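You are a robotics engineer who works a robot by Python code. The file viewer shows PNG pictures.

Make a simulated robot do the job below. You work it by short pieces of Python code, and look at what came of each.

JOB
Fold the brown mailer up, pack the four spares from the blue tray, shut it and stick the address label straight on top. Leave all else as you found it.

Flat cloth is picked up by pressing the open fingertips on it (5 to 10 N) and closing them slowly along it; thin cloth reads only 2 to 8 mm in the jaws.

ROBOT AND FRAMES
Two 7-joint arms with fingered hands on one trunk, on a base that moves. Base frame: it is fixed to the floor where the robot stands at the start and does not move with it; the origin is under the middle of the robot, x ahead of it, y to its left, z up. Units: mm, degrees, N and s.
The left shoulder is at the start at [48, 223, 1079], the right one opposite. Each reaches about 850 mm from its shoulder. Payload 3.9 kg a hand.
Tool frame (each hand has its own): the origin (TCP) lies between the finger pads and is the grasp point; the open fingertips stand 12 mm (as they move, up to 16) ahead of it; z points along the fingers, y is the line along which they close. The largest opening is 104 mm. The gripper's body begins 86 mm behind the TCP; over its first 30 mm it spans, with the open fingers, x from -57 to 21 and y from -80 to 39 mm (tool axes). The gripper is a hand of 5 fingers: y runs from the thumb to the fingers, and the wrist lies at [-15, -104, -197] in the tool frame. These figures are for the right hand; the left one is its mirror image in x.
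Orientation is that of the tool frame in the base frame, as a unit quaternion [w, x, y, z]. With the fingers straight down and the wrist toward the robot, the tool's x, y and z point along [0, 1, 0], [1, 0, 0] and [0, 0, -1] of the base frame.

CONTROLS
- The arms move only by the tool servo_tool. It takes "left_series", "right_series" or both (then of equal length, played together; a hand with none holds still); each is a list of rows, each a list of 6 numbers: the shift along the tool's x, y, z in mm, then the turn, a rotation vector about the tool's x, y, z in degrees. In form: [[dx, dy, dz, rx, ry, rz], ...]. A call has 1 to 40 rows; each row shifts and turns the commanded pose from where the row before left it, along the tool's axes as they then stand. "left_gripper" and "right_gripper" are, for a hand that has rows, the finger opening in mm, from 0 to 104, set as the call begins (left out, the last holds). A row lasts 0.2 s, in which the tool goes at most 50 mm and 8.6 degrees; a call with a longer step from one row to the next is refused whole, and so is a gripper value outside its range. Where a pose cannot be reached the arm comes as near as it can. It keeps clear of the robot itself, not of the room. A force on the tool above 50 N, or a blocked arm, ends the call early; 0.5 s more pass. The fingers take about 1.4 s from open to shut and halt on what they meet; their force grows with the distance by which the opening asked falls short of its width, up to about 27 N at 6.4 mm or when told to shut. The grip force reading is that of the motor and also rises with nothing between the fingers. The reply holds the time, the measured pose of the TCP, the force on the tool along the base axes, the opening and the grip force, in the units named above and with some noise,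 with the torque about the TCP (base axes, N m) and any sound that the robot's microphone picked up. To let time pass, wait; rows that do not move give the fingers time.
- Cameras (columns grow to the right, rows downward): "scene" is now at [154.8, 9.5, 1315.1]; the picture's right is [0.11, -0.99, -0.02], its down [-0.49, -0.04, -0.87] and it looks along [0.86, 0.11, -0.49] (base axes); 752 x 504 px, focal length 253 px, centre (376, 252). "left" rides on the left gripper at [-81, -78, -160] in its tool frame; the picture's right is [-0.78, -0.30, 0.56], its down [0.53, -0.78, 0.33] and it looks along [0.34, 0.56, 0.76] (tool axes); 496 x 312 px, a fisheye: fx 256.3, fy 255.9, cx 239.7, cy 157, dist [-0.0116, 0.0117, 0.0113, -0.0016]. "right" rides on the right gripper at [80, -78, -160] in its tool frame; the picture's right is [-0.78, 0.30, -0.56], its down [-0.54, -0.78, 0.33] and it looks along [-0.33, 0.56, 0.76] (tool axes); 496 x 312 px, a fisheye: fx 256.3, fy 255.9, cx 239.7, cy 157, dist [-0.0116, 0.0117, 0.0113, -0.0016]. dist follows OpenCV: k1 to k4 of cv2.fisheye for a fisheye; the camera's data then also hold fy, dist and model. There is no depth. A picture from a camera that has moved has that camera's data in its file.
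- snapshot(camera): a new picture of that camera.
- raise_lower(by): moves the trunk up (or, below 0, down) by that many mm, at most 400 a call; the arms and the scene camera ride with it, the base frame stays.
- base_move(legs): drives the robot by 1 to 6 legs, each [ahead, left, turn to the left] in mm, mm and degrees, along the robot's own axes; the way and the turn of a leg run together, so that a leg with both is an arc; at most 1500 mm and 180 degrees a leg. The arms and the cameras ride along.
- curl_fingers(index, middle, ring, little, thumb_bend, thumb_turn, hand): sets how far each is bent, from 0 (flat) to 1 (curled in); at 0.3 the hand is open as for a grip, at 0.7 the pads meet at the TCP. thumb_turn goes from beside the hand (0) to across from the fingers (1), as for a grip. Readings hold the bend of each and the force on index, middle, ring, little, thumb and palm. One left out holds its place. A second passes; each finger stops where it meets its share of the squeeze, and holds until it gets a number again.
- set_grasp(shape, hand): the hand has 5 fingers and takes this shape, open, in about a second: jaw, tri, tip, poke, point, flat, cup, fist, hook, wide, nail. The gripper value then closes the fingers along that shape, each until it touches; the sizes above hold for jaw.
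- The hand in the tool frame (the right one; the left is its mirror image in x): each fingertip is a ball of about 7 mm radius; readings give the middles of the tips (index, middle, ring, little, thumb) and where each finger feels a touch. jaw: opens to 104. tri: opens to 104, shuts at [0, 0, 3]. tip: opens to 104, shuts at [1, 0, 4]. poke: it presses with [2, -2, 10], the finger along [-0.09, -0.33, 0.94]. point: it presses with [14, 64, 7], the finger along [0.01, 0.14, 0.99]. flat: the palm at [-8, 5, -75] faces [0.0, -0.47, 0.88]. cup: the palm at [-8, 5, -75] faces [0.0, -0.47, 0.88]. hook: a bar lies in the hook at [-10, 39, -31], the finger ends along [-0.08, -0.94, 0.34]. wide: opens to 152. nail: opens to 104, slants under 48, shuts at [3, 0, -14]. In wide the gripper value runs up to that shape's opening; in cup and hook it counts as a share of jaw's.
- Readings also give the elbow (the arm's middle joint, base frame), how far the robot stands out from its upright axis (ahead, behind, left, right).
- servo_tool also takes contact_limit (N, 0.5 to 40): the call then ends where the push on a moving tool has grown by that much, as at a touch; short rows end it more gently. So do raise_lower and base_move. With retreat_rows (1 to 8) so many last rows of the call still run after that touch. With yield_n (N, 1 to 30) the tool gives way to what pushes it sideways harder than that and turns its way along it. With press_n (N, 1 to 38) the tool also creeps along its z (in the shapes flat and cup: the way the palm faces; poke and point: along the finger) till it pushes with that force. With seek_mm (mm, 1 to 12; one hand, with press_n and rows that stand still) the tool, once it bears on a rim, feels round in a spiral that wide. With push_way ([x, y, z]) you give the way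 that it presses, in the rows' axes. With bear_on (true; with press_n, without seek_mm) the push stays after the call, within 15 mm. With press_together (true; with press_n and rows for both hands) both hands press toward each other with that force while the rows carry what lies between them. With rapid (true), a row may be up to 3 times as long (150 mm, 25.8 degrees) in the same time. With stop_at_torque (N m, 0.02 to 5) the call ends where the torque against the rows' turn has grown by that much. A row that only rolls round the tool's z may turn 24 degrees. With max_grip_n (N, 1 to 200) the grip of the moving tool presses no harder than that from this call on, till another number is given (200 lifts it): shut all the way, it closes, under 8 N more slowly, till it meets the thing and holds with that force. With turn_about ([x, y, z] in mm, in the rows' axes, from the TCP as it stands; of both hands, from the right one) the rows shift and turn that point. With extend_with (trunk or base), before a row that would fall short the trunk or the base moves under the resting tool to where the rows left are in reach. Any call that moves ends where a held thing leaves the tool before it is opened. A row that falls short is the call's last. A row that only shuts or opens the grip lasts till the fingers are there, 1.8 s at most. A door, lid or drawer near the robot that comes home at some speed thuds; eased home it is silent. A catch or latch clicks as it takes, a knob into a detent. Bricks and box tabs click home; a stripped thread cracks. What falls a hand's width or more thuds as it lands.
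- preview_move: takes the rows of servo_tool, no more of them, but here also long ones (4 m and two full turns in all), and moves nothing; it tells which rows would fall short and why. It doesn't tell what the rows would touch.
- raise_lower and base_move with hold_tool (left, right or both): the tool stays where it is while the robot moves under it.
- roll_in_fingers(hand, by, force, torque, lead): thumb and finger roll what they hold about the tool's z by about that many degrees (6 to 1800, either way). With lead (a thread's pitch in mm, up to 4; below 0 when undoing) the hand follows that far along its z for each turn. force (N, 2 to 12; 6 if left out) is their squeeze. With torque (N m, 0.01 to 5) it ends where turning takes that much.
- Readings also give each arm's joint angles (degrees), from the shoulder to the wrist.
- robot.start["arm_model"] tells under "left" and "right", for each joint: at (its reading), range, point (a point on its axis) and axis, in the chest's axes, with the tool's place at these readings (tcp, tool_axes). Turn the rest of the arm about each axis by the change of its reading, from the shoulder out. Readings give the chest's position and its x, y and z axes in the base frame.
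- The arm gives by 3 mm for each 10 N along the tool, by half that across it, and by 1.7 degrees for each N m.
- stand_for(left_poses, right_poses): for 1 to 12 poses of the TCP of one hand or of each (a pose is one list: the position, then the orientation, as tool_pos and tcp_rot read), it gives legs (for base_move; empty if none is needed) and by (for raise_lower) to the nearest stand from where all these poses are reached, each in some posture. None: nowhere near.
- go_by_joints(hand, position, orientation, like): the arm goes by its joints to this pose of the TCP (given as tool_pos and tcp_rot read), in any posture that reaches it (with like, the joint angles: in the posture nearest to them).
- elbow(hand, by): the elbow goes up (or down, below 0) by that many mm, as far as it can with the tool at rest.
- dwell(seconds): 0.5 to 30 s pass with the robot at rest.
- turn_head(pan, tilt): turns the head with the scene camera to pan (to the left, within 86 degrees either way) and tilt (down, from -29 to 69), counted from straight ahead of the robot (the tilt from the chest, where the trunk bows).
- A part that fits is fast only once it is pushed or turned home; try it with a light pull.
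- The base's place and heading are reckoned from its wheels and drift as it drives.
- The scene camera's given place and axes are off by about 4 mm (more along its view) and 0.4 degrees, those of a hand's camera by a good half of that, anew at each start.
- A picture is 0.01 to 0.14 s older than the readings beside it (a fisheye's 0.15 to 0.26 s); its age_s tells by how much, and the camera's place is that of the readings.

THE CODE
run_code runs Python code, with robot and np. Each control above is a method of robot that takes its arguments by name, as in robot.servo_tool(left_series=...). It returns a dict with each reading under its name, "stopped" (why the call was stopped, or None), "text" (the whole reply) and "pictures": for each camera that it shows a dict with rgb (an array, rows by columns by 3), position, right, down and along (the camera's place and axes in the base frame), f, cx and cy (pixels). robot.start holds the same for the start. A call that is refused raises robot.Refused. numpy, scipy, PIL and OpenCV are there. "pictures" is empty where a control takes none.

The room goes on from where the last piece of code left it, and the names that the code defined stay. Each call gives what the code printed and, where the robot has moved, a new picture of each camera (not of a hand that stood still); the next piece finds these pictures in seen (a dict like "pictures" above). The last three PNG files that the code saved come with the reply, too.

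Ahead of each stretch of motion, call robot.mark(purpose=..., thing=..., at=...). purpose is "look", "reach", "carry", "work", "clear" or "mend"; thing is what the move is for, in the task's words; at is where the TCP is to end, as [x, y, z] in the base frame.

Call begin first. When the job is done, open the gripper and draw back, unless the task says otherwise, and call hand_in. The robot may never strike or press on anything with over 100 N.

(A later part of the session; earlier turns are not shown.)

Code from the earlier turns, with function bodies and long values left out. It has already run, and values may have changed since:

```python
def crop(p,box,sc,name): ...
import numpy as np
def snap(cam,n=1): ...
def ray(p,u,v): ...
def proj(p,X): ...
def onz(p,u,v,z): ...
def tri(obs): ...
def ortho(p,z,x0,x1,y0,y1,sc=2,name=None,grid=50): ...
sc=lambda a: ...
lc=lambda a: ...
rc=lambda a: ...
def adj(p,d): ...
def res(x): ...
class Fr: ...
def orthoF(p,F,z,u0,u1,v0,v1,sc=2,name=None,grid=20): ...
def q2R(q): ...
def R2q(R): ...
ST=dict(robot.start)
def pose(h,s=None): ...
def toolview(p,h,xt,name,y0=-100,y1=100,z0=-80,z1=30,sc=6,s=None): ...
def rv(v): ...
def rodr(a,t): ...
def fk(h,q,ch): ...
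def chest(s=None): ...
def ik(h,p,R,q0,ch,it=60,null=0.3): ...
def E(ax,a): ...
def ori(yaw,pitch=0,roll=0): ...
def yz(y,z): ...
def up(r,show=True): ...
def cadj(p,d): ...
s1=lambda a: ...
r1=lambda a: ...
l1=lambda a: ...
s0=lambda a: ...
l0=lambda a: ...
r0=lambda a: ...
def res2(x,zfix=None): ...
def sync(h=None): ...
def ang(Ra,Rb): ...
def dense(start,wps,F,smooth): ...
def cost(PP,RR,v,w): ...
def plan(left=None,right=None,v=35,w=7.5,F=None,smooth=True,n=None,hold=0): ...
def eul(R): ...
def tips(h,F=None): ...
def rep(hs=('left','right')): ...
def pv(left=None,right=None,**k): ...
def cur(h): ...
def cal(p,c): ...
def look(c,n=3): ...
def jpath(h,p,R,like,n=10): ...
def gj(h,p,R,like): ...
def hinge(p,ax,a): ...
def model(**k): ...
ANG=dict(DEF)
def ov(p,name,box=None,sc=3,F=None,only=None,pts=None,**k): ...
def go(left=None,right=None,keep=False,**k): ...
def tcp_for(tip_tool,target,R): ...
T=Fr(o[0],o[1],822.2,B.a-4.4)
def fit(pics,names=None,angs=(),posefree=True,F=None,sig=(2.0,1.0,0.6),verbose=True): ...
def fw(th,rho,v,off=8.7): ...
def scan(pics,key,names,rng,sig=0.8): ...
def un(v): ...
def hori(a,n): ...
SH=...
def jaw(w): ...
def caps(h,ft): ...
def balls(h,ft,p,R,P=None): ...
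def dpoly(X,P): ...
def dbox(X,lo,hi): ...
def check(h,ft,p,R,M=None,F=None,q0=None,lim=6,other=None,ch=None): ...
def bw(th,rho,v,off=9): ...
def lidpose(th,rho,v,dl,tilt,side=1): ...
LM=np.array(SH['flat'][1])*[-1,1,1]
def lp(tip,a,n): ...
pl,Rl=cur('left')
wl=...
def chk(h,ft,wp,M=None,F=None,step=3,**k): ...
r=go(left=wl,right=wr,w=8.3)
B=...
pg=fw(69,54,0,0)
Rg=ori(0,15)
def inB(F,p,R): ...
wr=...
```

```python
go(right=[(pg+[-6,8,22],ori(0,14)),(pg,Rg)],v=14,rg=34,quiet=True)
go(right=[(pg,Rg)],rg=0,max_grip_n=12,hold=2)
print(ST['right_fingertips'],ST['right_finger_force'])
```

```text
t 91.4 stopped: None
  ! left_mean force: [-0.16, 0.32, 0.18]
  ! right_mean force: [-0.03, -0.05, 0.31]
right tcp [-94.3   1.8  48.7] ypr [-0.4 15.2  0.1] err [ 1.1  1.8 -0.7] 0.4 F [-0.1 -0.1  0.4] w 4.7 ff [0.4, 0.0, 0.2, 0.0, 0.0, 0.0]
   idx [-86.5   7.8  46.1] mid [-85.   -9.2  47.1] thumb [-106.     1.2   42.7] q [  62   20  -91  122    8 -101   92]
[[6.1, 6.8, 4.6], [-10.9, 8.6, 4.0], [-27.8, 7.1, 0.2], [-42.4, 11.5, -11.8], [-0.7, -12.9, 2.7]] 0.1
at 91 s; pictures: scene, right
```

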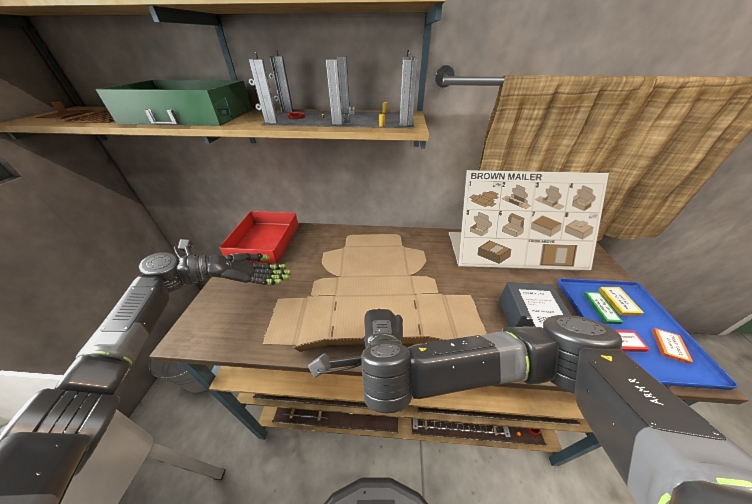

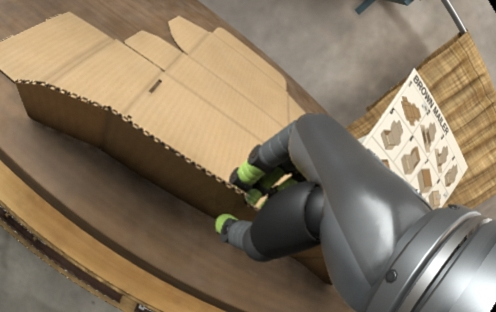

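```python
sync('right');p,R_=cur('right')
go(right=[(p,R_)],hold=1)
print(ST['right_finger_force'])
if ST['right_finger forces'][4]>3:
    wr=[(p+[-6,0,25],R_),inB(T,[25,5,120],ori(2,8)),inB(T,[-8,10,164],ori(0,0))]
    robot.mark(purpose='carry',thing='brown mailer, lift its front to reach under the lid',at=[float(a) for a in T.w([-8,10,164])])
    go(right=wr,v=20,hold=1)
    Lx=look('left');Sx=look('scene');Rx=look('right')
    crop(Lx,(100,0,400,200),4,'a.png')
```

```text
t 92.3 stopped: None
  ! left_mean force: [-0.05, 0.46, -0.01]
  ! right_mean force: [0.26, -0.03, 0.26]
  ! right_touch: [[6.1, -2.1, 5.6], [-10.6, -1.5, 3.6], [-27.8, -2.7, 1.0], [-42.2, -2.8, -11.3], [-0.3, -4.4, 3.4]]
right tcp [-94.5   2.   48.6] ypr [-0.2 15.2  0.1] err [-0.3  0.3 -0.1] 0.2 F [-0.3  0.3 -1.2] w 0.1 ff [6.6, 2.4, 1.9, 0.7, 11.7, 0.0]
   idx [-90.4   7.5  45.8] mid [-89.8  -7.9  45.4] thumb [-103.3    2.3   43.4] q [  62   20  -91  122    8 -101   92]
12.6
t 94.4 stopped: None
  ! right_touch: [[6.6, -1.1, 5.2], [-10.5, -1.9, 4.2], [-27.2, -3.2, 1.2], -, [0.2, -4.2, 3.1]]
right tcp [-155.8   14.8  168.6] ypr [-5.6 -0.2  0. ] err [-0.3 -0.1  4.6] 0.2 F [-0.5 -0.4  0.6] w 0.1 ff [7.7, 2.4, 1.2, 0.1, 11.4, 0.0]
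   idx [-152.1   19.9  164.8] mid [-153.     4.5  164.3] thumb [-165.9   16.2  165.9] q [  84   13  -81  128   53 -116  107]
at 94 s; pictures: scene, right, a.png
```

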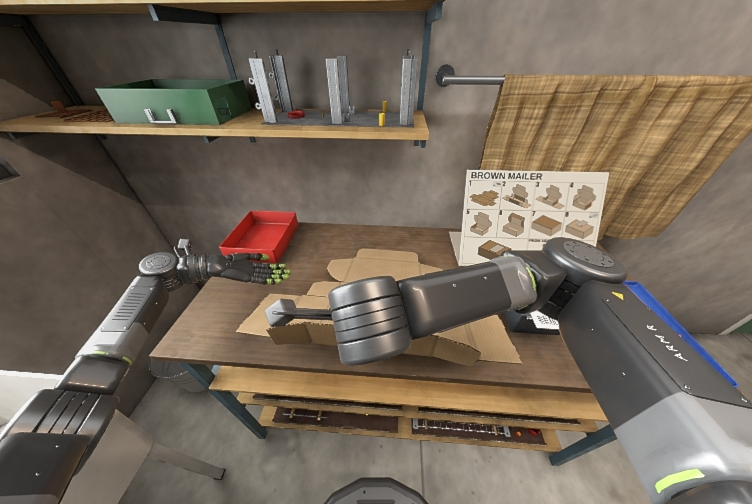

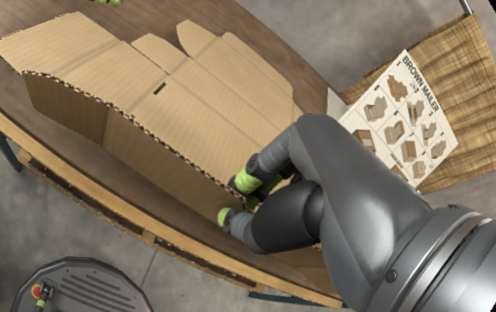

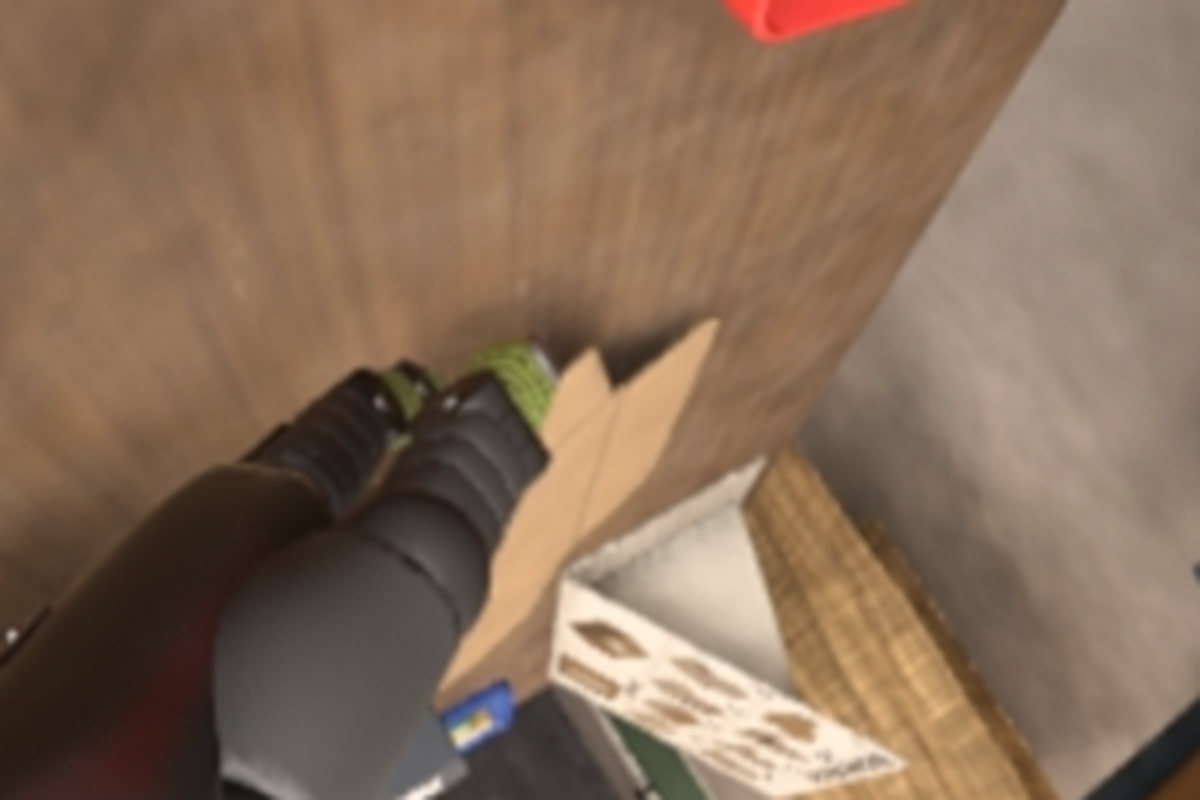

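```python
crop(Sx,(230,235,440,350),6,'b.png');crop(Rx,(0,0,300,150),5,'c.png')
```

```text
at 94 s; pictures: b.png, c.png
```

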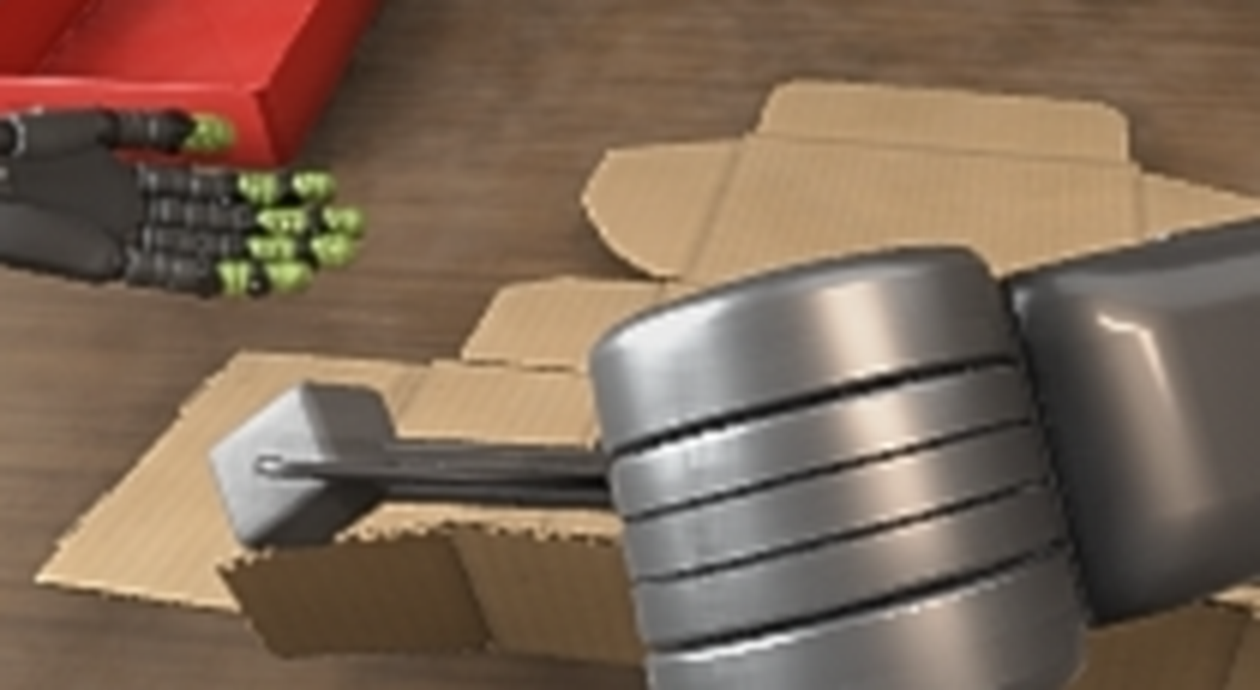

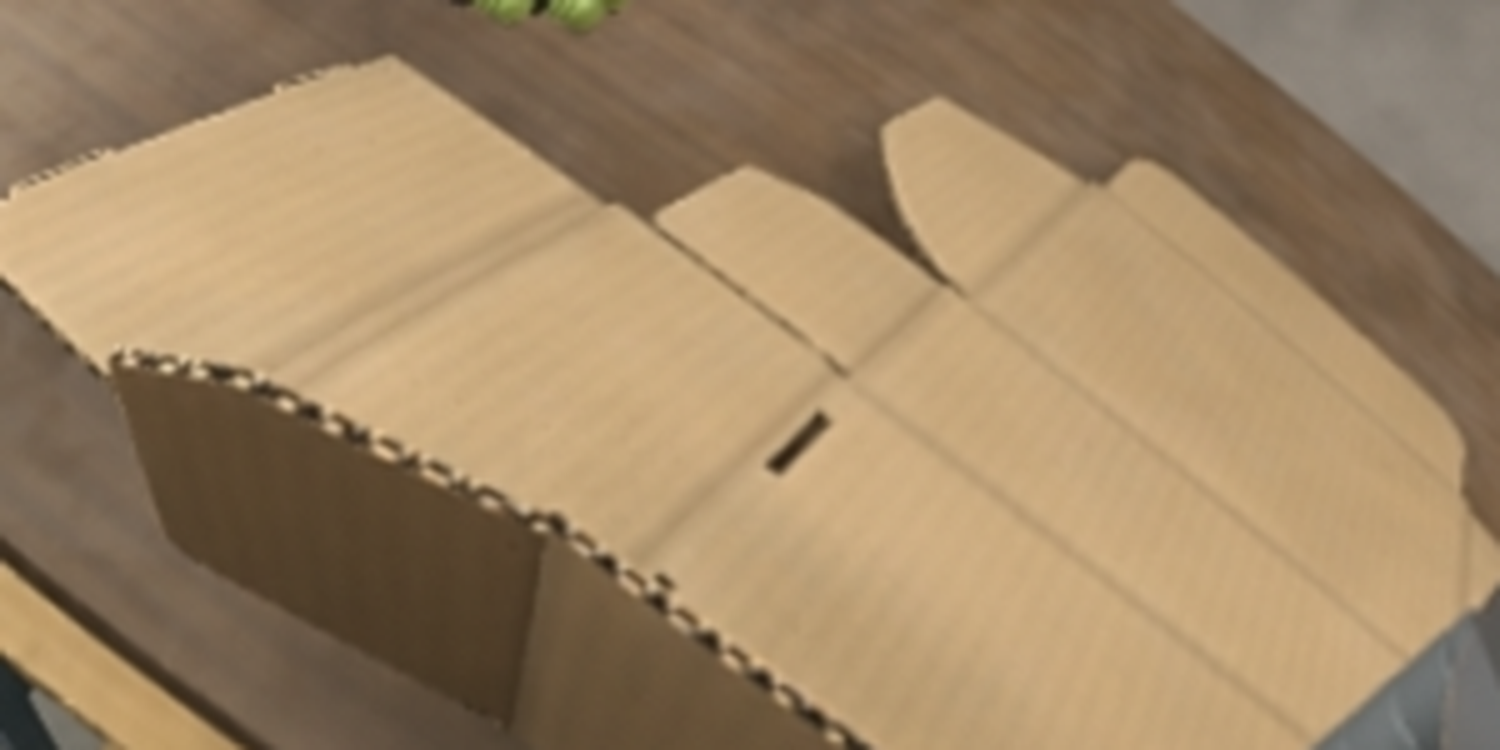

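```python
s_=lambda a,b:(Sx,230+a/6,235+b/6);r_=lambda a,b:(Rx,a/5,b/5);l_=lambda a,b:(Lx,100+a/4,b/4)
for n,o in dict(dustfar=[s_(608,151),r_(938,96),l_(595,348)],dustnear=[s_(581,198),r_(882,133)],lidcorner=[s_(744,138),r_(1091,183),l_(613,388)],ear=[s_(501,289),r_(747,165)],earlow=[s_(462,358),r_(655,217)],flapback=[s_(238,352),r_(394,55)]).items():
    X,e=tri(o);print(n,T.l(X),np.round(e,1))
```

```text
dustfar [334.7 166.8  25.7] [0.9 1.1 0.3]
dustnear [286.4 168.9  34.9] [1.3 1.3]
lidcorner [357.7  97.1  17.7] [0.4 1.8 2. ]
ear [183.8 176.7  78.9] [0.2 0.2]
earlow [126.9 174.4 100.6] [0.4 0.4]
flapback [143.7 278.1  77.4] [1.9 1.9]
at 94 s; pictures: none, as the robot has not moved
```

```python
sync()
a_=[np.sin(np.radians(25)),-np.cos(np.radians(25)),-np.tan(np.radians(15))]
wl=[lp([245,225,32],[.45,-1,-.36],[0,0,1]),lp([250,190,17],a_,[0,0,1]),lp([262,130,15],a_,[0,0,1])]
chk('left','flat',wl,M={},F=T,step=2);pv(left=wl,F=T)
robot.mark(purpose='reach',thing='brown mailer, under the lid',at=[float(a) for a in T.w(wl[-1][0])])
go(left=wl,F=T,v=20)
print(tips('left',T))
Lx=look('left');crop(Lx,(100,0,400,200),4,'a.png')
```

```text
[239 259 120] q [ 44  28 -13  44 115 -81  86]  []
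   [246 204 107] q [ 40  21  -9  48 110 -77  86]  ['i2/table 2']
   [253 175 106] q [ 40  18  -7  50 106 -75  88]  ['i2/table 2']
[5] every row is in reach
left fingertips at the last pose, as now bent (base frame): [[782.0, 228.0, 835.0], [768.0, 207.0, 830.0], [745.0, 203.0, 835.0], [714.0, 210.0, 845.0], [784.0, 277.0, 856.0]]
t 96.6 stopped: None
  ! right_touch: [[5.9, -0.9, 4.6], [-9.7, -1.9, 4.3], [-27.3, -3.7, 1.5], -, [0.9, -3.5, 2.9]]
left tcp [118.8 153.1 105.7] ypr [ 109.8 -124.4    0.3] err [-1.2 -1.5 -0.5] 0.4 F [0.1 0.5 0.5] w 95.7 ff [0.1, 0.0, 0.1, 0.0, 0.0, 0.0]
   idx [141.  125.3  12.7] mid [123.7 108.5   6.8] thumb [153.1 173.3  33. ] q [ 41  24 -22  50 121 -69  85]
[[276.7 148.2  12.7]
 [261.  129.8   6.8]
 [236.5 127.8  12.5]
 [206.8 139.4  22.4]
 [284.1 197.2  33. ]]
at 97 s; pictures: scene, left, a.png
```

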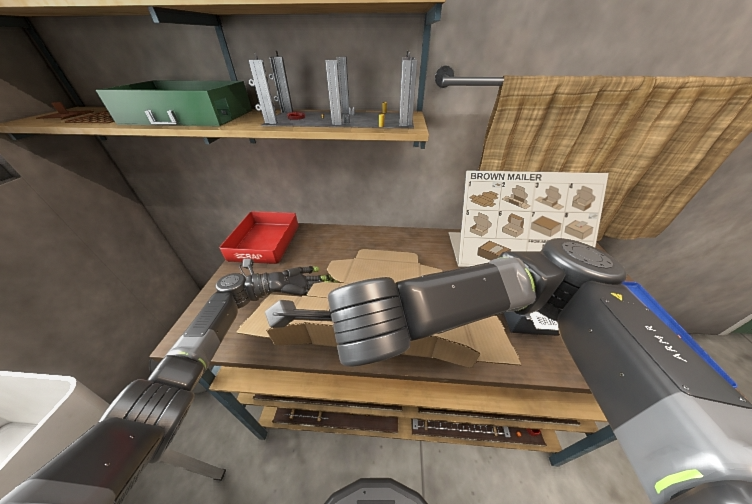

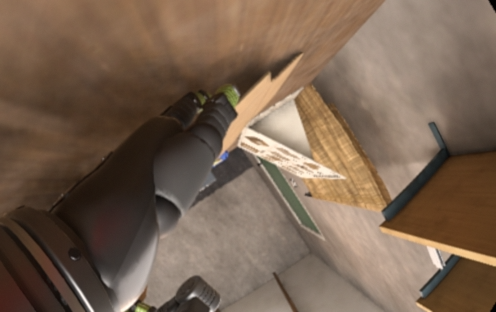

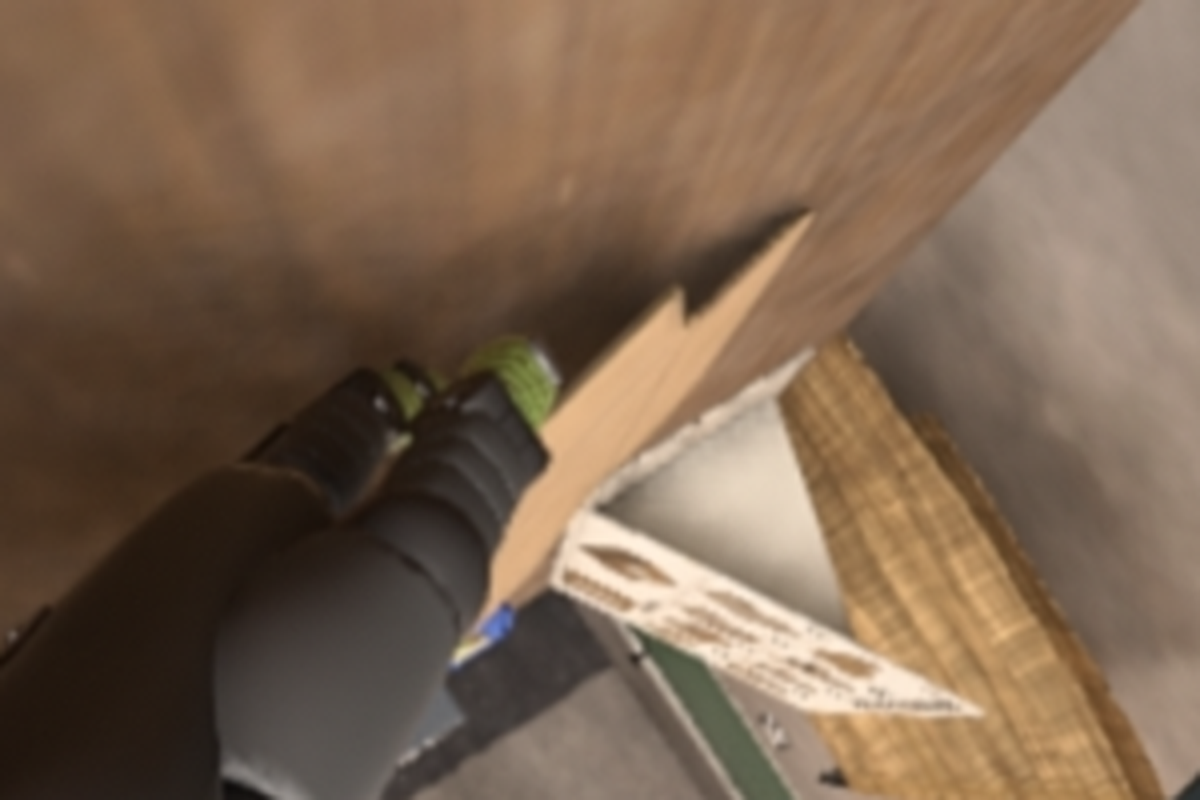

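```python
SH['flat']=(np.array(ST['left_fingertips'])*[-1,1,1]).tolist();print(SH['flat']);LM=np.array(SH['flat'][1])*[-1,1,1]
sync()
wr=[([-22,3,115],ori(1,4)),([-36,-3,53],ori(2,11))]
r=pv(right=wr,F=T)
if 'fall short' not in r['text']:
    robot.mark(purpose='carry',thing='brown mailer, set its front down',at=[float(a) for a in T.w(wr[-1][0])])
    go(right=wr,F=T,v=18,hold=1);print(T.l(pose('right')[0]),ST['left_finger forces'])
    Sx=look('scene');Rx=look('right');B=Fr(*T.w([58,-5,0]),T.a)
    ov(Rx,'a.png');ov(Sx,'b.png',(230,220,530,420),4.5)
```

```text
[[11.9, 95.7, -24.7], [-10.1, 106.3, -19.9], [-33.2, 96.8, -23.8], [-55.1, 75.6, -37.4], [39.4, 55.7, -47.1]]
[4] every row is in reach
right fingertips at the last pose, as now bent (base frame): [[491.0, 47.0, 870.0], [494.0, 31.0, 870.0], [494.0, 14.0, 872.0], [494.0, -1.0, 885.0], [480.0, 40.0, 868.0]]
t 98.7 stopped: None
  ! right_touch: [[7.4, -0.5, 5.4], [-9.7, -2.4, 5.3], [-27.3, -4.2, 0.6], -, [0.8, -4.1, 1.7]]
right tcp [-185.1    4.2   50. ] ypr [-3.6 10.9 -0.2] err [-0.5 -0.3 -3. ] 0.2 F [-0.  -1.1  0.9] w 0.1 ff [8.8, 2.2, 1.6, 0.0, 12.2, 0.1]
   idx [-179.5   10.7   47.1] mid [-181.2   -5.9   46.5] thumb [-194.5    6.4   45.5] q [  85    7 -115  132   31 -108  130]
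[-36.4  -3.3  50. ] [0.0, 0.0, 0.0, 0.6, 0.0, 0.1]
at 99 s; pictures: scene, right, a.png, b.png
```

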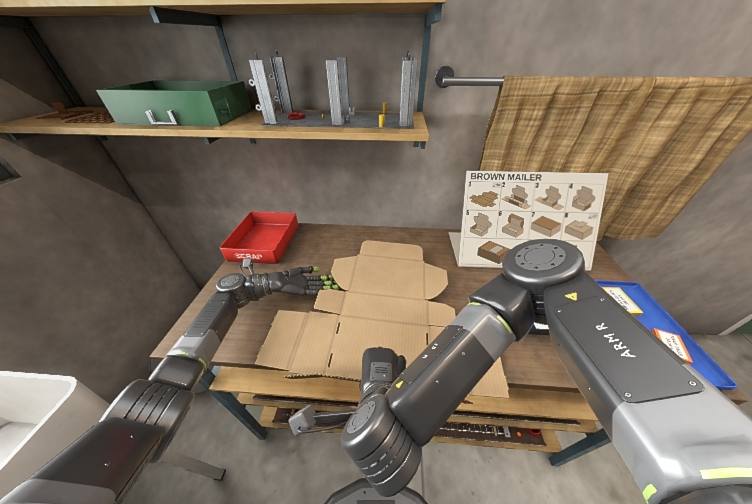

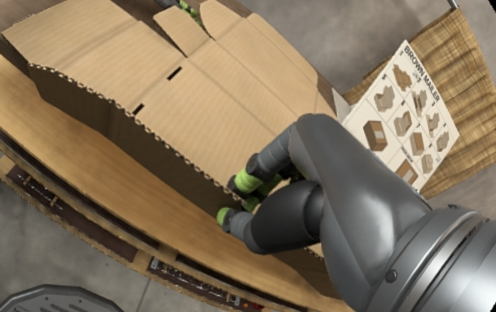

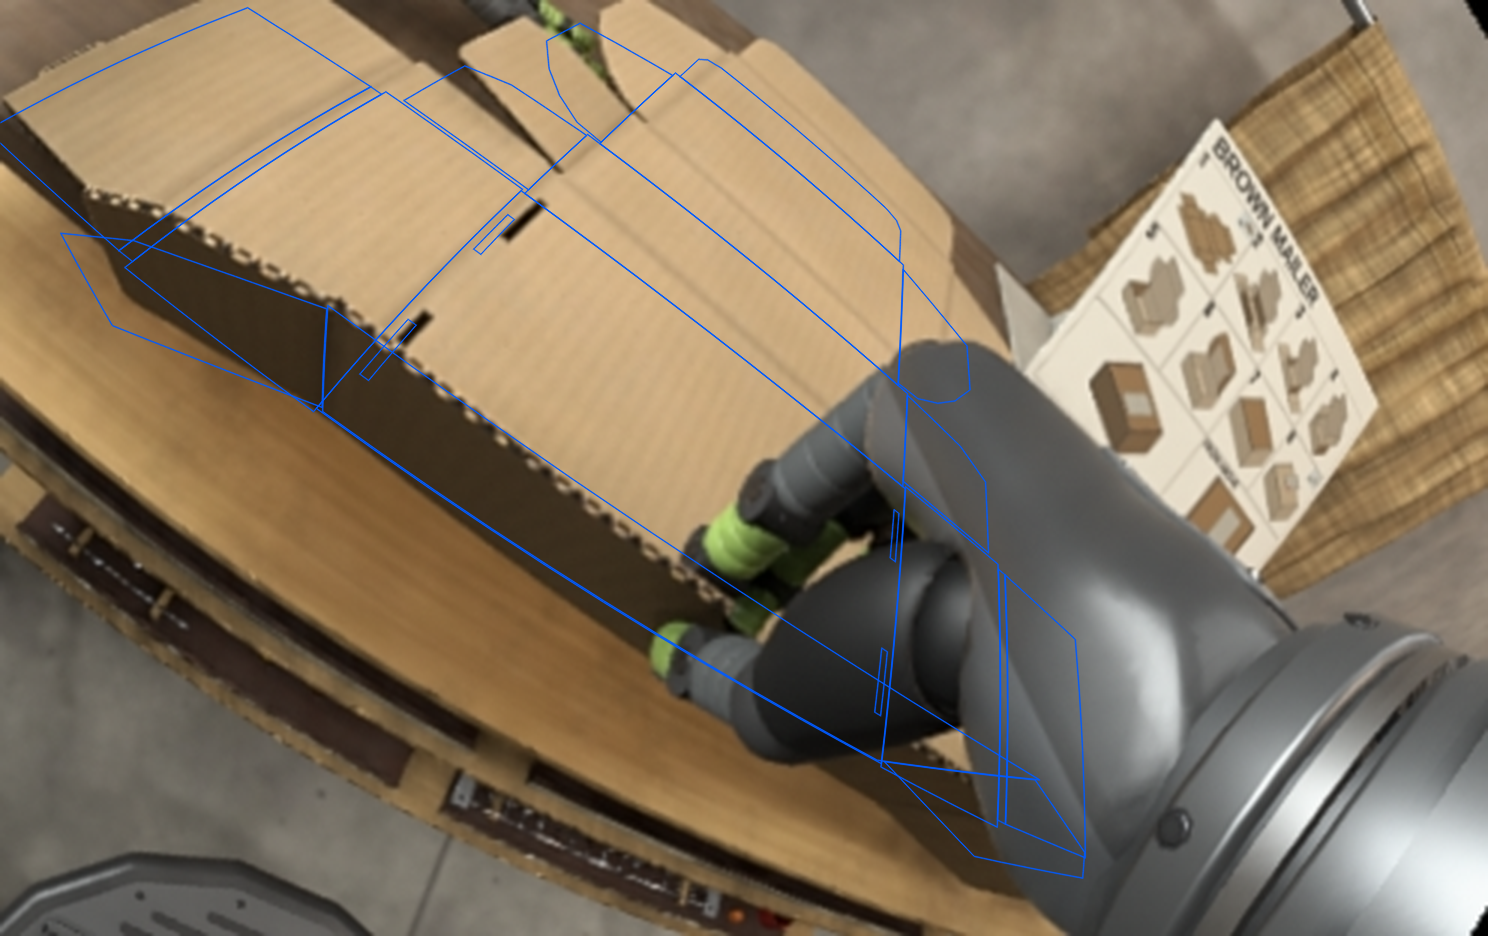

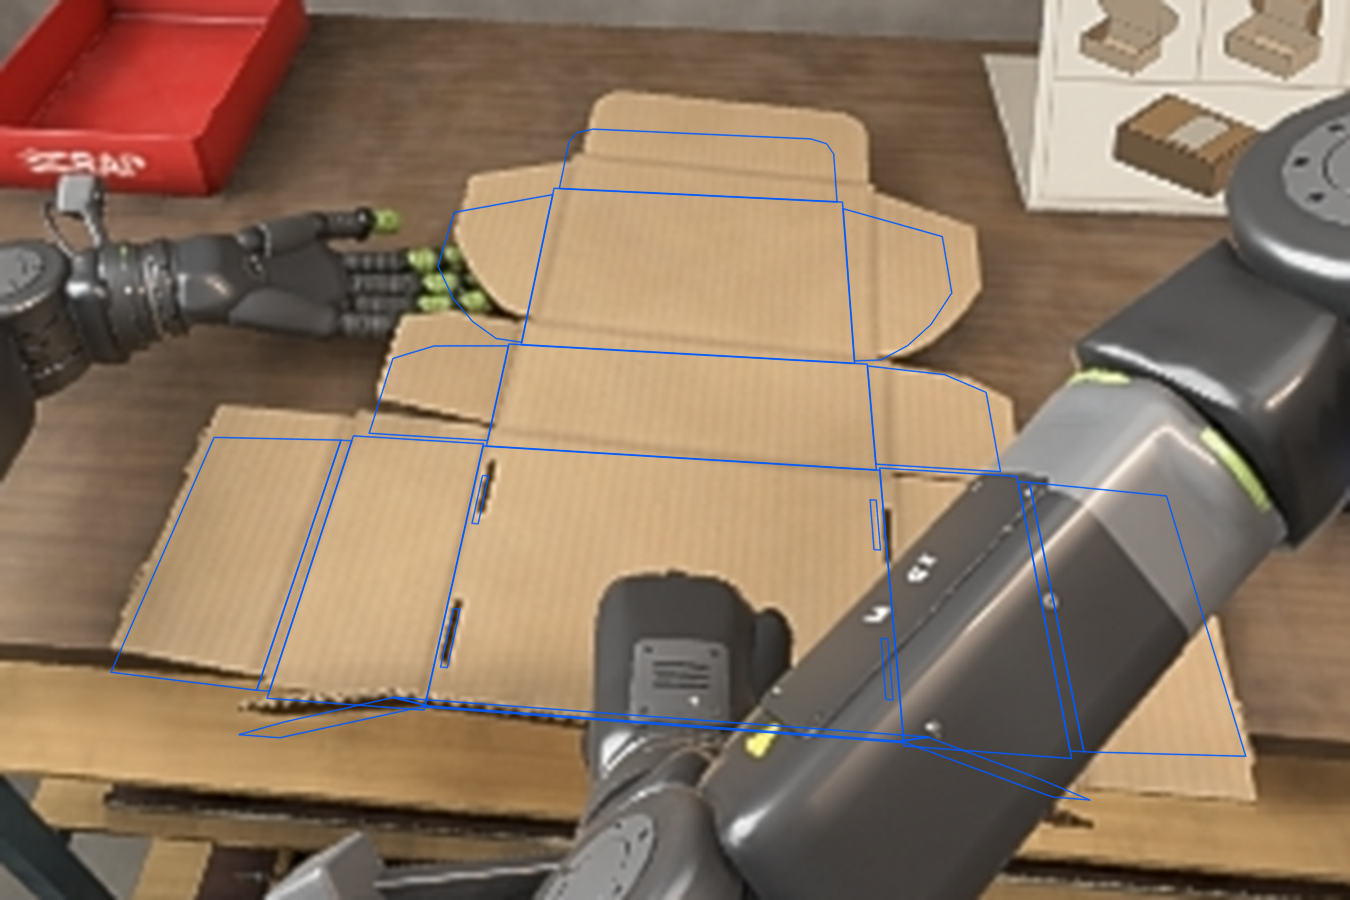

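```python
B=Fr(*T.w([58,-10,0]),T.a-3.5)
RM=np.array(SH['flat'][1])
for yaw,u0,v0 in((90,-12,-30),(82,-12,-30),(78,-8,-40),(82,-14,-60)):
    Rh=ori(yaw,21);ph=tcp_for(RM,[u0,v0,6],Rh);print(yaw,u0,v0,[np.round(ph+Rh@f) for f in SH['flat']])
    for b in(120,130,138): check('right','flat',ph,Rh,model(b=b,f=69,efL=-15,efR=-15),q0=[45,17,-32,70,93,-82,-70])
```

```text
90 -12 -30 [array([-34., -42.,   7.]), array([-12., -30.,   6.]), array([ 11., -40.,   6.]), array([ 33., -65.,  11.]), array([-62., -87.,  13.])]
   [ -22 -122  -51] q [ 12  38 -24 100  91 -64 -69]  ['m3/floor -2', 't1/sR 4', 'm3/table 1']
   [ -22 -122  -51] q [ 12  38 -24 100  91 -64 -69]  ['m3/floor -2', 'l1/b -2', 'palm/ebR -2', 't1/sR 4', 'm3/table 1']
   [ -22 -122  -51] q [ 12  38 -24 100  91 -64 -69]  ['m3/floor -2', 'l1/b -11', 'l1/lid 3', 'palm/ebR -11', 't1/sR 4', 'palm/dR 3', 'm3/table 1']
82 -12 -30 [array([-35., -38.,   7.]), array([-12., -30.,   6.]), array([  9., -43.,   6.]), array([ 28., -71.,  11.]), array([-69., -80.,  13.])]
   [ -35 -120  -51] q [  5  39 -22 107  85 -56 -61]  ['m3/floor -2', 't2/f 1', 't1/efR 4', 't1/sR 4', 'm3/table 1']
   [ -35 -120  -51] q [  5  39 -22 107  85 -56 -61]  ['m3/floor -2', 't2/f 1', 'l1/b 6', 't1/efR 4', 't1/sR 4', 'm3/table 1']
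   [ -35 -120  -51] q [  5  39 -22 107  85 -56 -61]  ['m3/floor -2', 't2/f 1', 'l1/b -4', 'l1/lid -1', 't1/efR 4', 'l1/ebR -2', 't1/sR 4', 'l1/dR 1', 'm3/table 1']
78 -8 -40 [array([-32., -47.,   7.]), array([ -8., -40.,   6.]), array([ 12., -55.,   6.]), array([ 29., -84.,  11.]), array([-68., -85.,  13.])]
   [ -37 -128  -51] q [  2  40 -20 109  83 -53 -58]  ['m3/floor -2', 't2/f 0', 't2/efR 1', 't1/sR 4', 'm3/table 1']
   [ -37 -128  -51] q [  2  40 -20 109  83 -53 -58]  ['m3/floor -2', 't2/f 0', 't2/efR 1', 't1/sR 4', 'm3/table 1']
   [ -37 -128  -51] q [  2  40 -20 109  83 -53 -58]  ['m3/floor -2', 't2/f 0', 'l1/b -3', 'l1/lid 2', 't2/efR 1', 'l1/ebR -3', 't1/sR 4', 'l1/dR 1', 'm3/table 1']
82 -14 -60 [array([-37., -68.,   7.]), array([-14., -60.,   6.]), array([  7., -73.,   6.]), array([  26., -101.,   11.]), array([ -71., -110.,   13.])]
   [ -37 -150  -51] q [  2  42 -18 106  90 -58 -65]  ['m3/floor -2', 't3/f -0', 't3/efR 1', 't1/sR 4', 'm3/table 1']
   [ -37 -150  -51] q [  2  42 -18 106  90 -58 -65]  ['m3/floor -2', 't3/f -0', 't3/efR 1', 't1/sR 4', 'm3/table 1']
   [ -37 -150  -51] q [  2  42 -18 106  90 -58 -65]  ['m3/floor -2', 't3/f -0', 'l2/b 3', 't3/efR 1', 'l1/ebR -3', 't1/sR 4', 'l1/dR 4', 'm3/table 1']
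at 99 s; pictures: none, as the robot has not moved
```

```python
sync('right');p,R_=cur('right')
robot.mark(purpose='clear',thing='brown mailer, front wall',at=[float(a) for a in B.w(p+[15,-25,60])])
go(right=[(p,R_)],rg=30,quiet=True)
go(right=[(p+[-6,0,34],R_),(p+[12,-30,62],ori(18,12))],v=22,rg=50)
up(robot.set_grasp(shape='flat',hand='right'),False)
Rh=ori(84,21);ph=tcp_for(RM,[-12,-25,6],Rh)
sync('right');wr=[([-45,-100,70],ori(62,14)),(ph+[2,0,50],ori(82,19)),(ph+[0,0,22],Rh)]
chk('right','flat',wr,step=2);pv(right=wr);
Sx=look('scene');ov(Sx,'b.png',(230,220,530,420),4.5)
```

```text
t 101.6 stopped: None
right tcp [-82.  -27.7 111.3] ypr [18.2 12.2  0.3] err [ 0.7  1.5 -0.7] 0.4 F [0.4 0.2 0. ] w 49.5 ff [0.1, 0.0, 0.1, 0.0, 0.0, 0.0]
   idx [-53.5 -11.7 114.4] mid [-47.5 -28.2 114.9] thumb [-111.8  -37.2  101.5] q [  96   21 -113  144   30  -97  118]
   [-69 -58 106] q [ 60  42 -80 144  21 -85  70] miss 10/2 []
   [-57 -82  92] q [ 58  58 -79 143  26 -59  55]  []
   [-46 -99  72] q [ 59  65 -81 135  42 -38  30]  []
   [ -33 -112   31] q [ 64  66 -92 122  79 -20 -16]  []
   [ -32 -116  -29] q [ 45  61 -77 109 115 -26 -67]  []
[10] right hand would fall short: row 1, 2, 3, 4, 5, 6, 7 (row 1: joint 4 at its end (1 is at the shoulder); short by 18.0 mm and 7.0 degrees; another posture of the arm reaches the last pose; with extend_with the robot looks for a place from which the rows are in reach)
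right fingertips at the last pose, as now bent (base frame): [[549.0, 6.0, 850.0], [572.0, 16.0, 848.0], [593.0, 4.0, 846.0], [614.0, -22.0, 850.0], [514.0, -37.0, 859.0]]
at 103 s; pictures: scene, right, b.png
```

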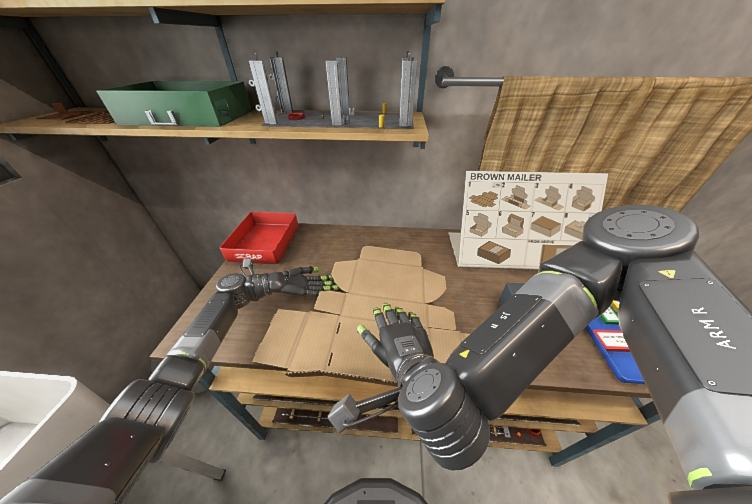

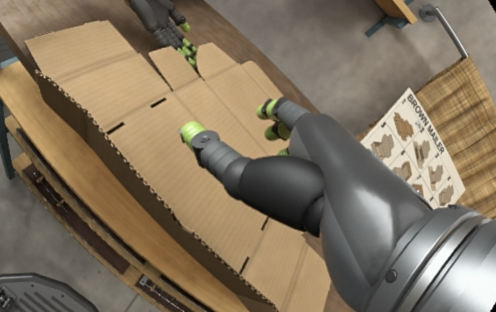

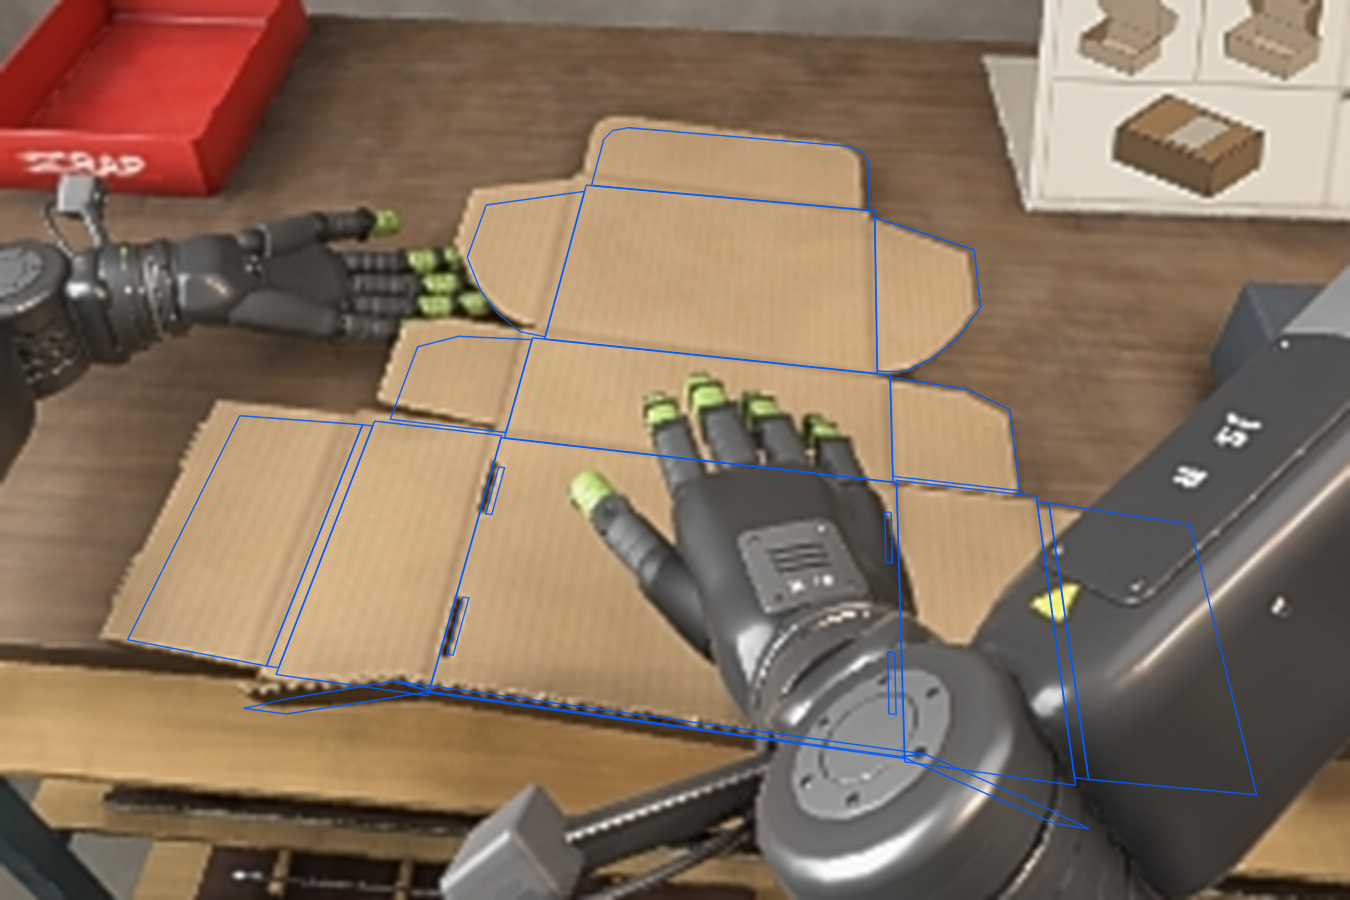

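```python
sync('right')
for wr in ([([-40,-40,105],ori(30,2)),([-15,-85,75],ori(62,4)),(ph+[4,0,55],ori(82,15)),(ph+[0,0,22],Rh)],):
    chk('right','flat',wr,step=2);r=pv(right=wr)
```

```text
[-42 -39 106] q [  94   35 -105  136   40  -76   90]  []
   [-25 -56  96] q [  88   45 -100  133   43  -61   65]  []
   [-16 -78  82] q [ 82  53 -97 129  52 -48  39]  []
   [ -18 -100   53] q [ 75  60 -96 124  67 -33   8]  []
   [ -28 -116    4] q [ 63  62 -92 115 100 -24 -43]  []
   [ -32 -116  -29] q [ 44  60 -76 109 114 -27 -67]  []
[11] every row is in reach
right fingertips at the last pose, as now bent (base frame): [[549.0, 6.0, 850.0], [573.0, 16.0, 848.0], [593.0, 4.0, 846.0], [614.0, -22.0, 850.0], [514.0, -37.0, 859.0]]
at 103 s; pictures: scene
```

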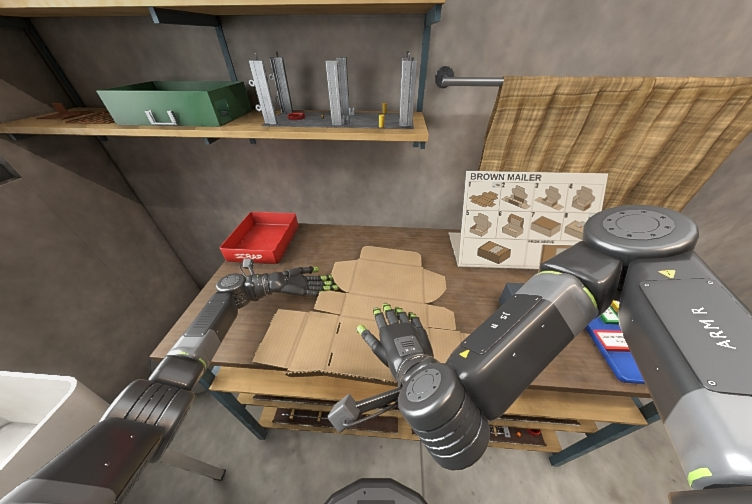

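```python
robot.mark(purpose='work',thing='brown mailer, hold the floor panel down',at=[float(a) for a in B.w(ph)])
go(right=wr,v=30)
go(right=[(ph+[0,0,4],Rh)],v=6,hold=6,press_n=20,push_way=[0,-0.36,0.93],bear_on=True)
print(tips('right'),ST['left_finger forces'])
Sx=look('scene');Rx=look('right');B,_=fit([Sx],names=['floor','sL','s2L','slot']);ov(Sx,'b.png',(230,220,530,420),4.5)
```

```text
t 106.0 stopped: None
  ! left_touch: [-, -, [32.4, 91.3, -20.1], -, -]
right tcp [ -32.  -119.3  -26.4] ypr [84.1 20.7 -0.4] err [-0.3 -3.8  2.3] 0.6 F [-0.1  0.3  0.7] w 0.2 ff [0.0, 0.0, 0.0, 0.0, 0.1, 0.1]
   idx [-35.9 -35.8  33. ] mid [-11.5 -28.8  30.3] thumb [-68.6 -80.1  37.1] q [  93   52 -140  109   35   16   27]
t 108.7 stopped: None
  ! left_mean force: [0.45, 0.33, -1.98]
  ! left_touch: [-, -, [32.4, 93.4, -21.2], -, -]
  ! right_mean force: [-0.01, -2.68, 18.2]
  ! right_touch: [[11.9, 95.0, -22.0], [-11.5, 105.2, -16.8], [-32.5, 96.8, -21.0], [-55.0, 73.3, -32.1], [40.1, 52.9, -41.3]]
right tcp [ -31.1 -111.3  -58.4] ypr [84.3 24.7 -0.1] err [  0.6   4.2 -11.7] 3.7 F [ 1.  -1.7 19.4] w 0.2 ff [5.9, 6.6, 4.0, 0.3, 3.5, 0.0]
   idx [-35.4 -33.4   5.3] mid [-11.2 -23.5   5.7] thumb [-67.9 -76.9   7.7] q [  82   50 -133  102   36   21   23]
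[[-35.4 -33.4   5.3]
 [-11.2 -23.5   5.7]
 [  9.2 -35.3   5.9]
 [ 28.2 -64.4   7.2]
 [-67.9 -76.9   7.7]] [0.1, 0.0, 1.7, 0.0, 0.1, 0.0]
fit: T [ 52.2 -10.4   0. ] angle -1.49 {}
at 109 s; pictures: scene, right, b.png
```

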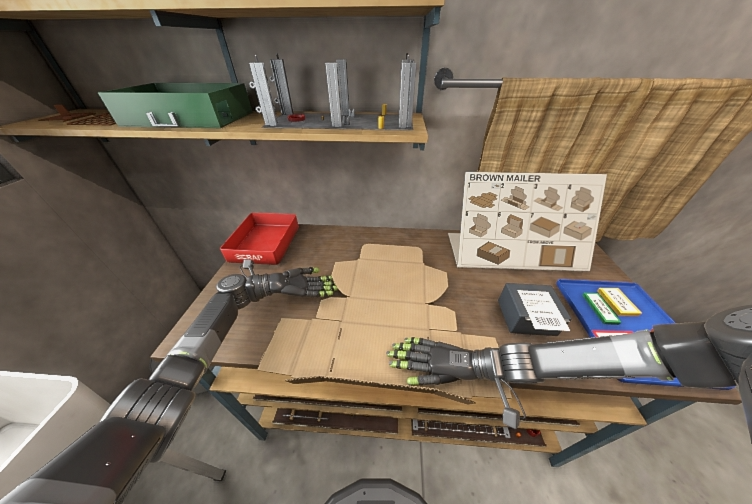

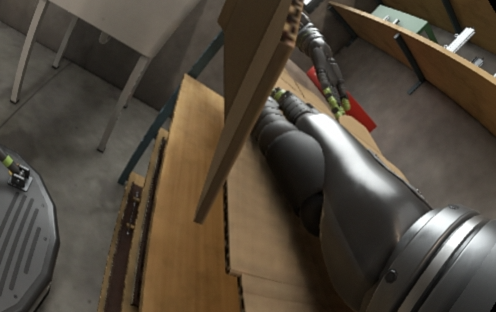

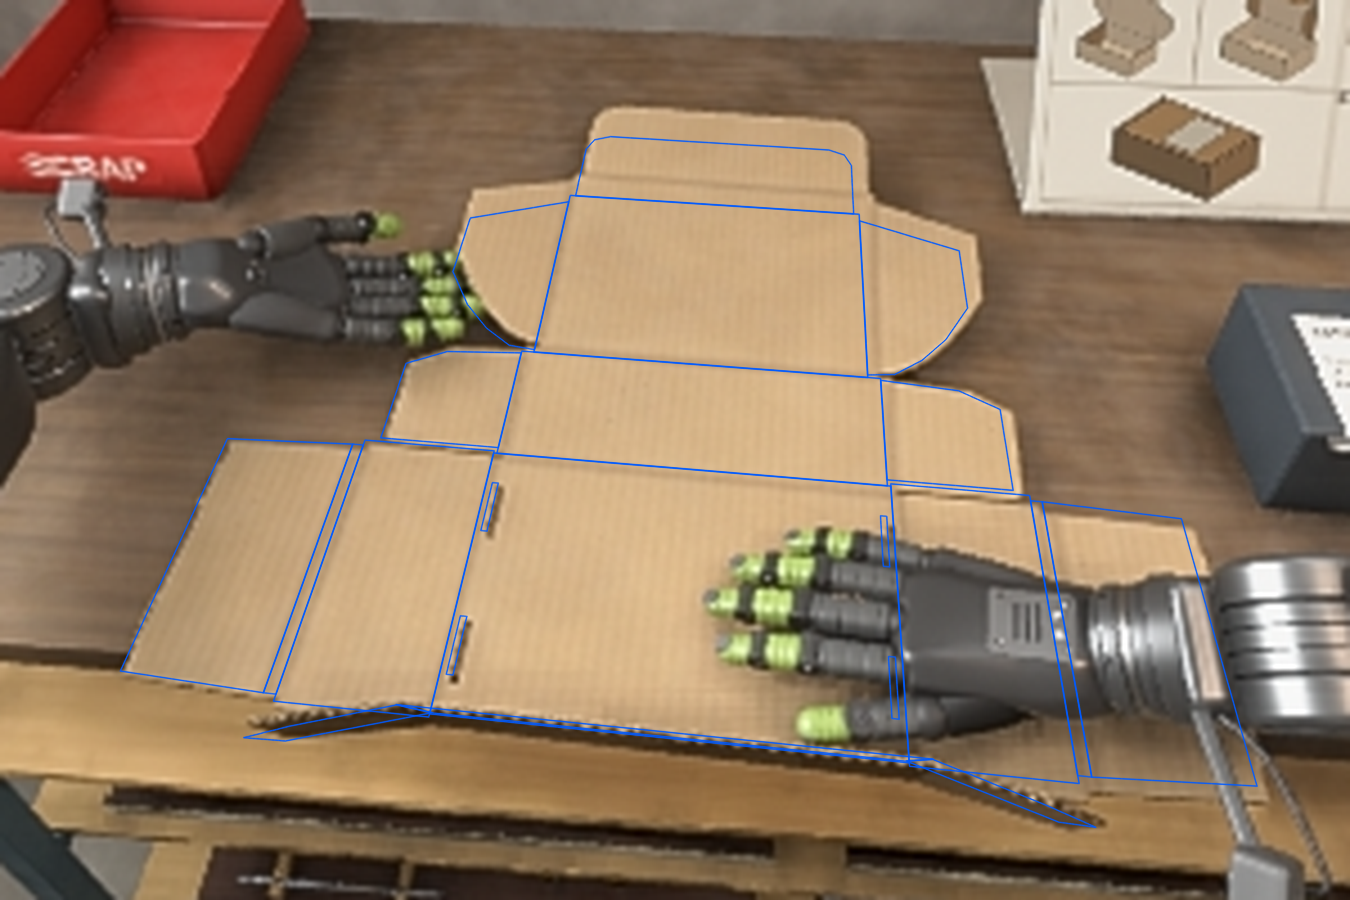

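```python
B=Fr(*T.w([50,-12,0]),T.a-2.7);ANG.update(b=6,lid=0,efL=-13,efR=-13,f=69)
B,a=fit([Sx],names=['floor','sL','s2L','sR','s2R','slot','ebR','dR','tuck','lid'],angs=['b','lid'],sig=(1.2,0.7));ANG.update(a)
ov(Sx,'b.png',(230,220,530,420),4.5);print(tips('left'));print(tips('right'))
sync()
wl=[lidpose(*k) for k in((13,135,140,24,20),(26,135,134,21,15),(45,135,128,14,10),(68,134,124,5,7),(88,133,124,-2,5))]
wl2=[lidpose(*k) for k in((108,132,124,-5,4),(128,131,124,-6,4))]
q=ST['left_joint angles'];oth=balls('right',ST['right_fingertips'],*pose('right'))
for (p,R_),th in zip(wl+wl2,(13,26,45,68,88,108,128)): q,_=check('left','flat',p,R_,model(**dict(ANG,b=th,lid=0)),B,q,other=oth)
pv(left=wl+wl2);
```

```text
fit: T [ 50.9 -14.9   0. ] angle -2.34 {'b': np.float64(6.6), 'lid': np.float64(-0.2)}
[[219.  174.6  13.7]
 [204.2 155.6   7.6]
 [180.9 151.4  12.7]
 [150.2 162.   24. ]
 [224.4 223.6  34.2]]
[[-29.2 -27.5   5.3]
 [ -4.8 -18.    5.7]
 [ 15.3 -30.3   5.9]
 [ 33.8 -59.7   7.2]
 [-62.6 -70.3   7.7]]
   [182 176 119] q [ 40  20 -15  51 113 -73  76]  ['l2/ebL -4', 'i3/dL -5', 'r2/table 10']
   [152 178 136] q [ 40  16  -6  47 114 -84  60]  ['l2/ebL -5', 'i3/dL -5']
   [109 181 153] q [ 44  15  -6  39 116 -98  39]  ['l3/ebL 0', 'i3/dL -4']
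   [ 51 182 159] q [  43   20  -12   47  119 -105   21]  ['l3/ebL 4', 'i3/dL -3']
   [  0 184 147] q [  39   28  -19   63  122 -102    6]  ['i3/dL -3']
   [-45 185 115] q [ 30  35 -19  77 122 -96 -12]  ['t3/dL -3']
   [-78 184  66] q [ 20  38 -17  84 120 -90 -34]  ['t3/dL -3']
[19] every row is in reach
left fingertips at the last pose, as now bent (base frame): [[552.0, 169.0, 946.0], [570.0, 162.0, 929.0], [580.0, 174.0, 911.0], [584.0, 201.0, 891.0], [520.0, 208.0, 964.0]]
at 109 s; pictures: scene, b.png
```

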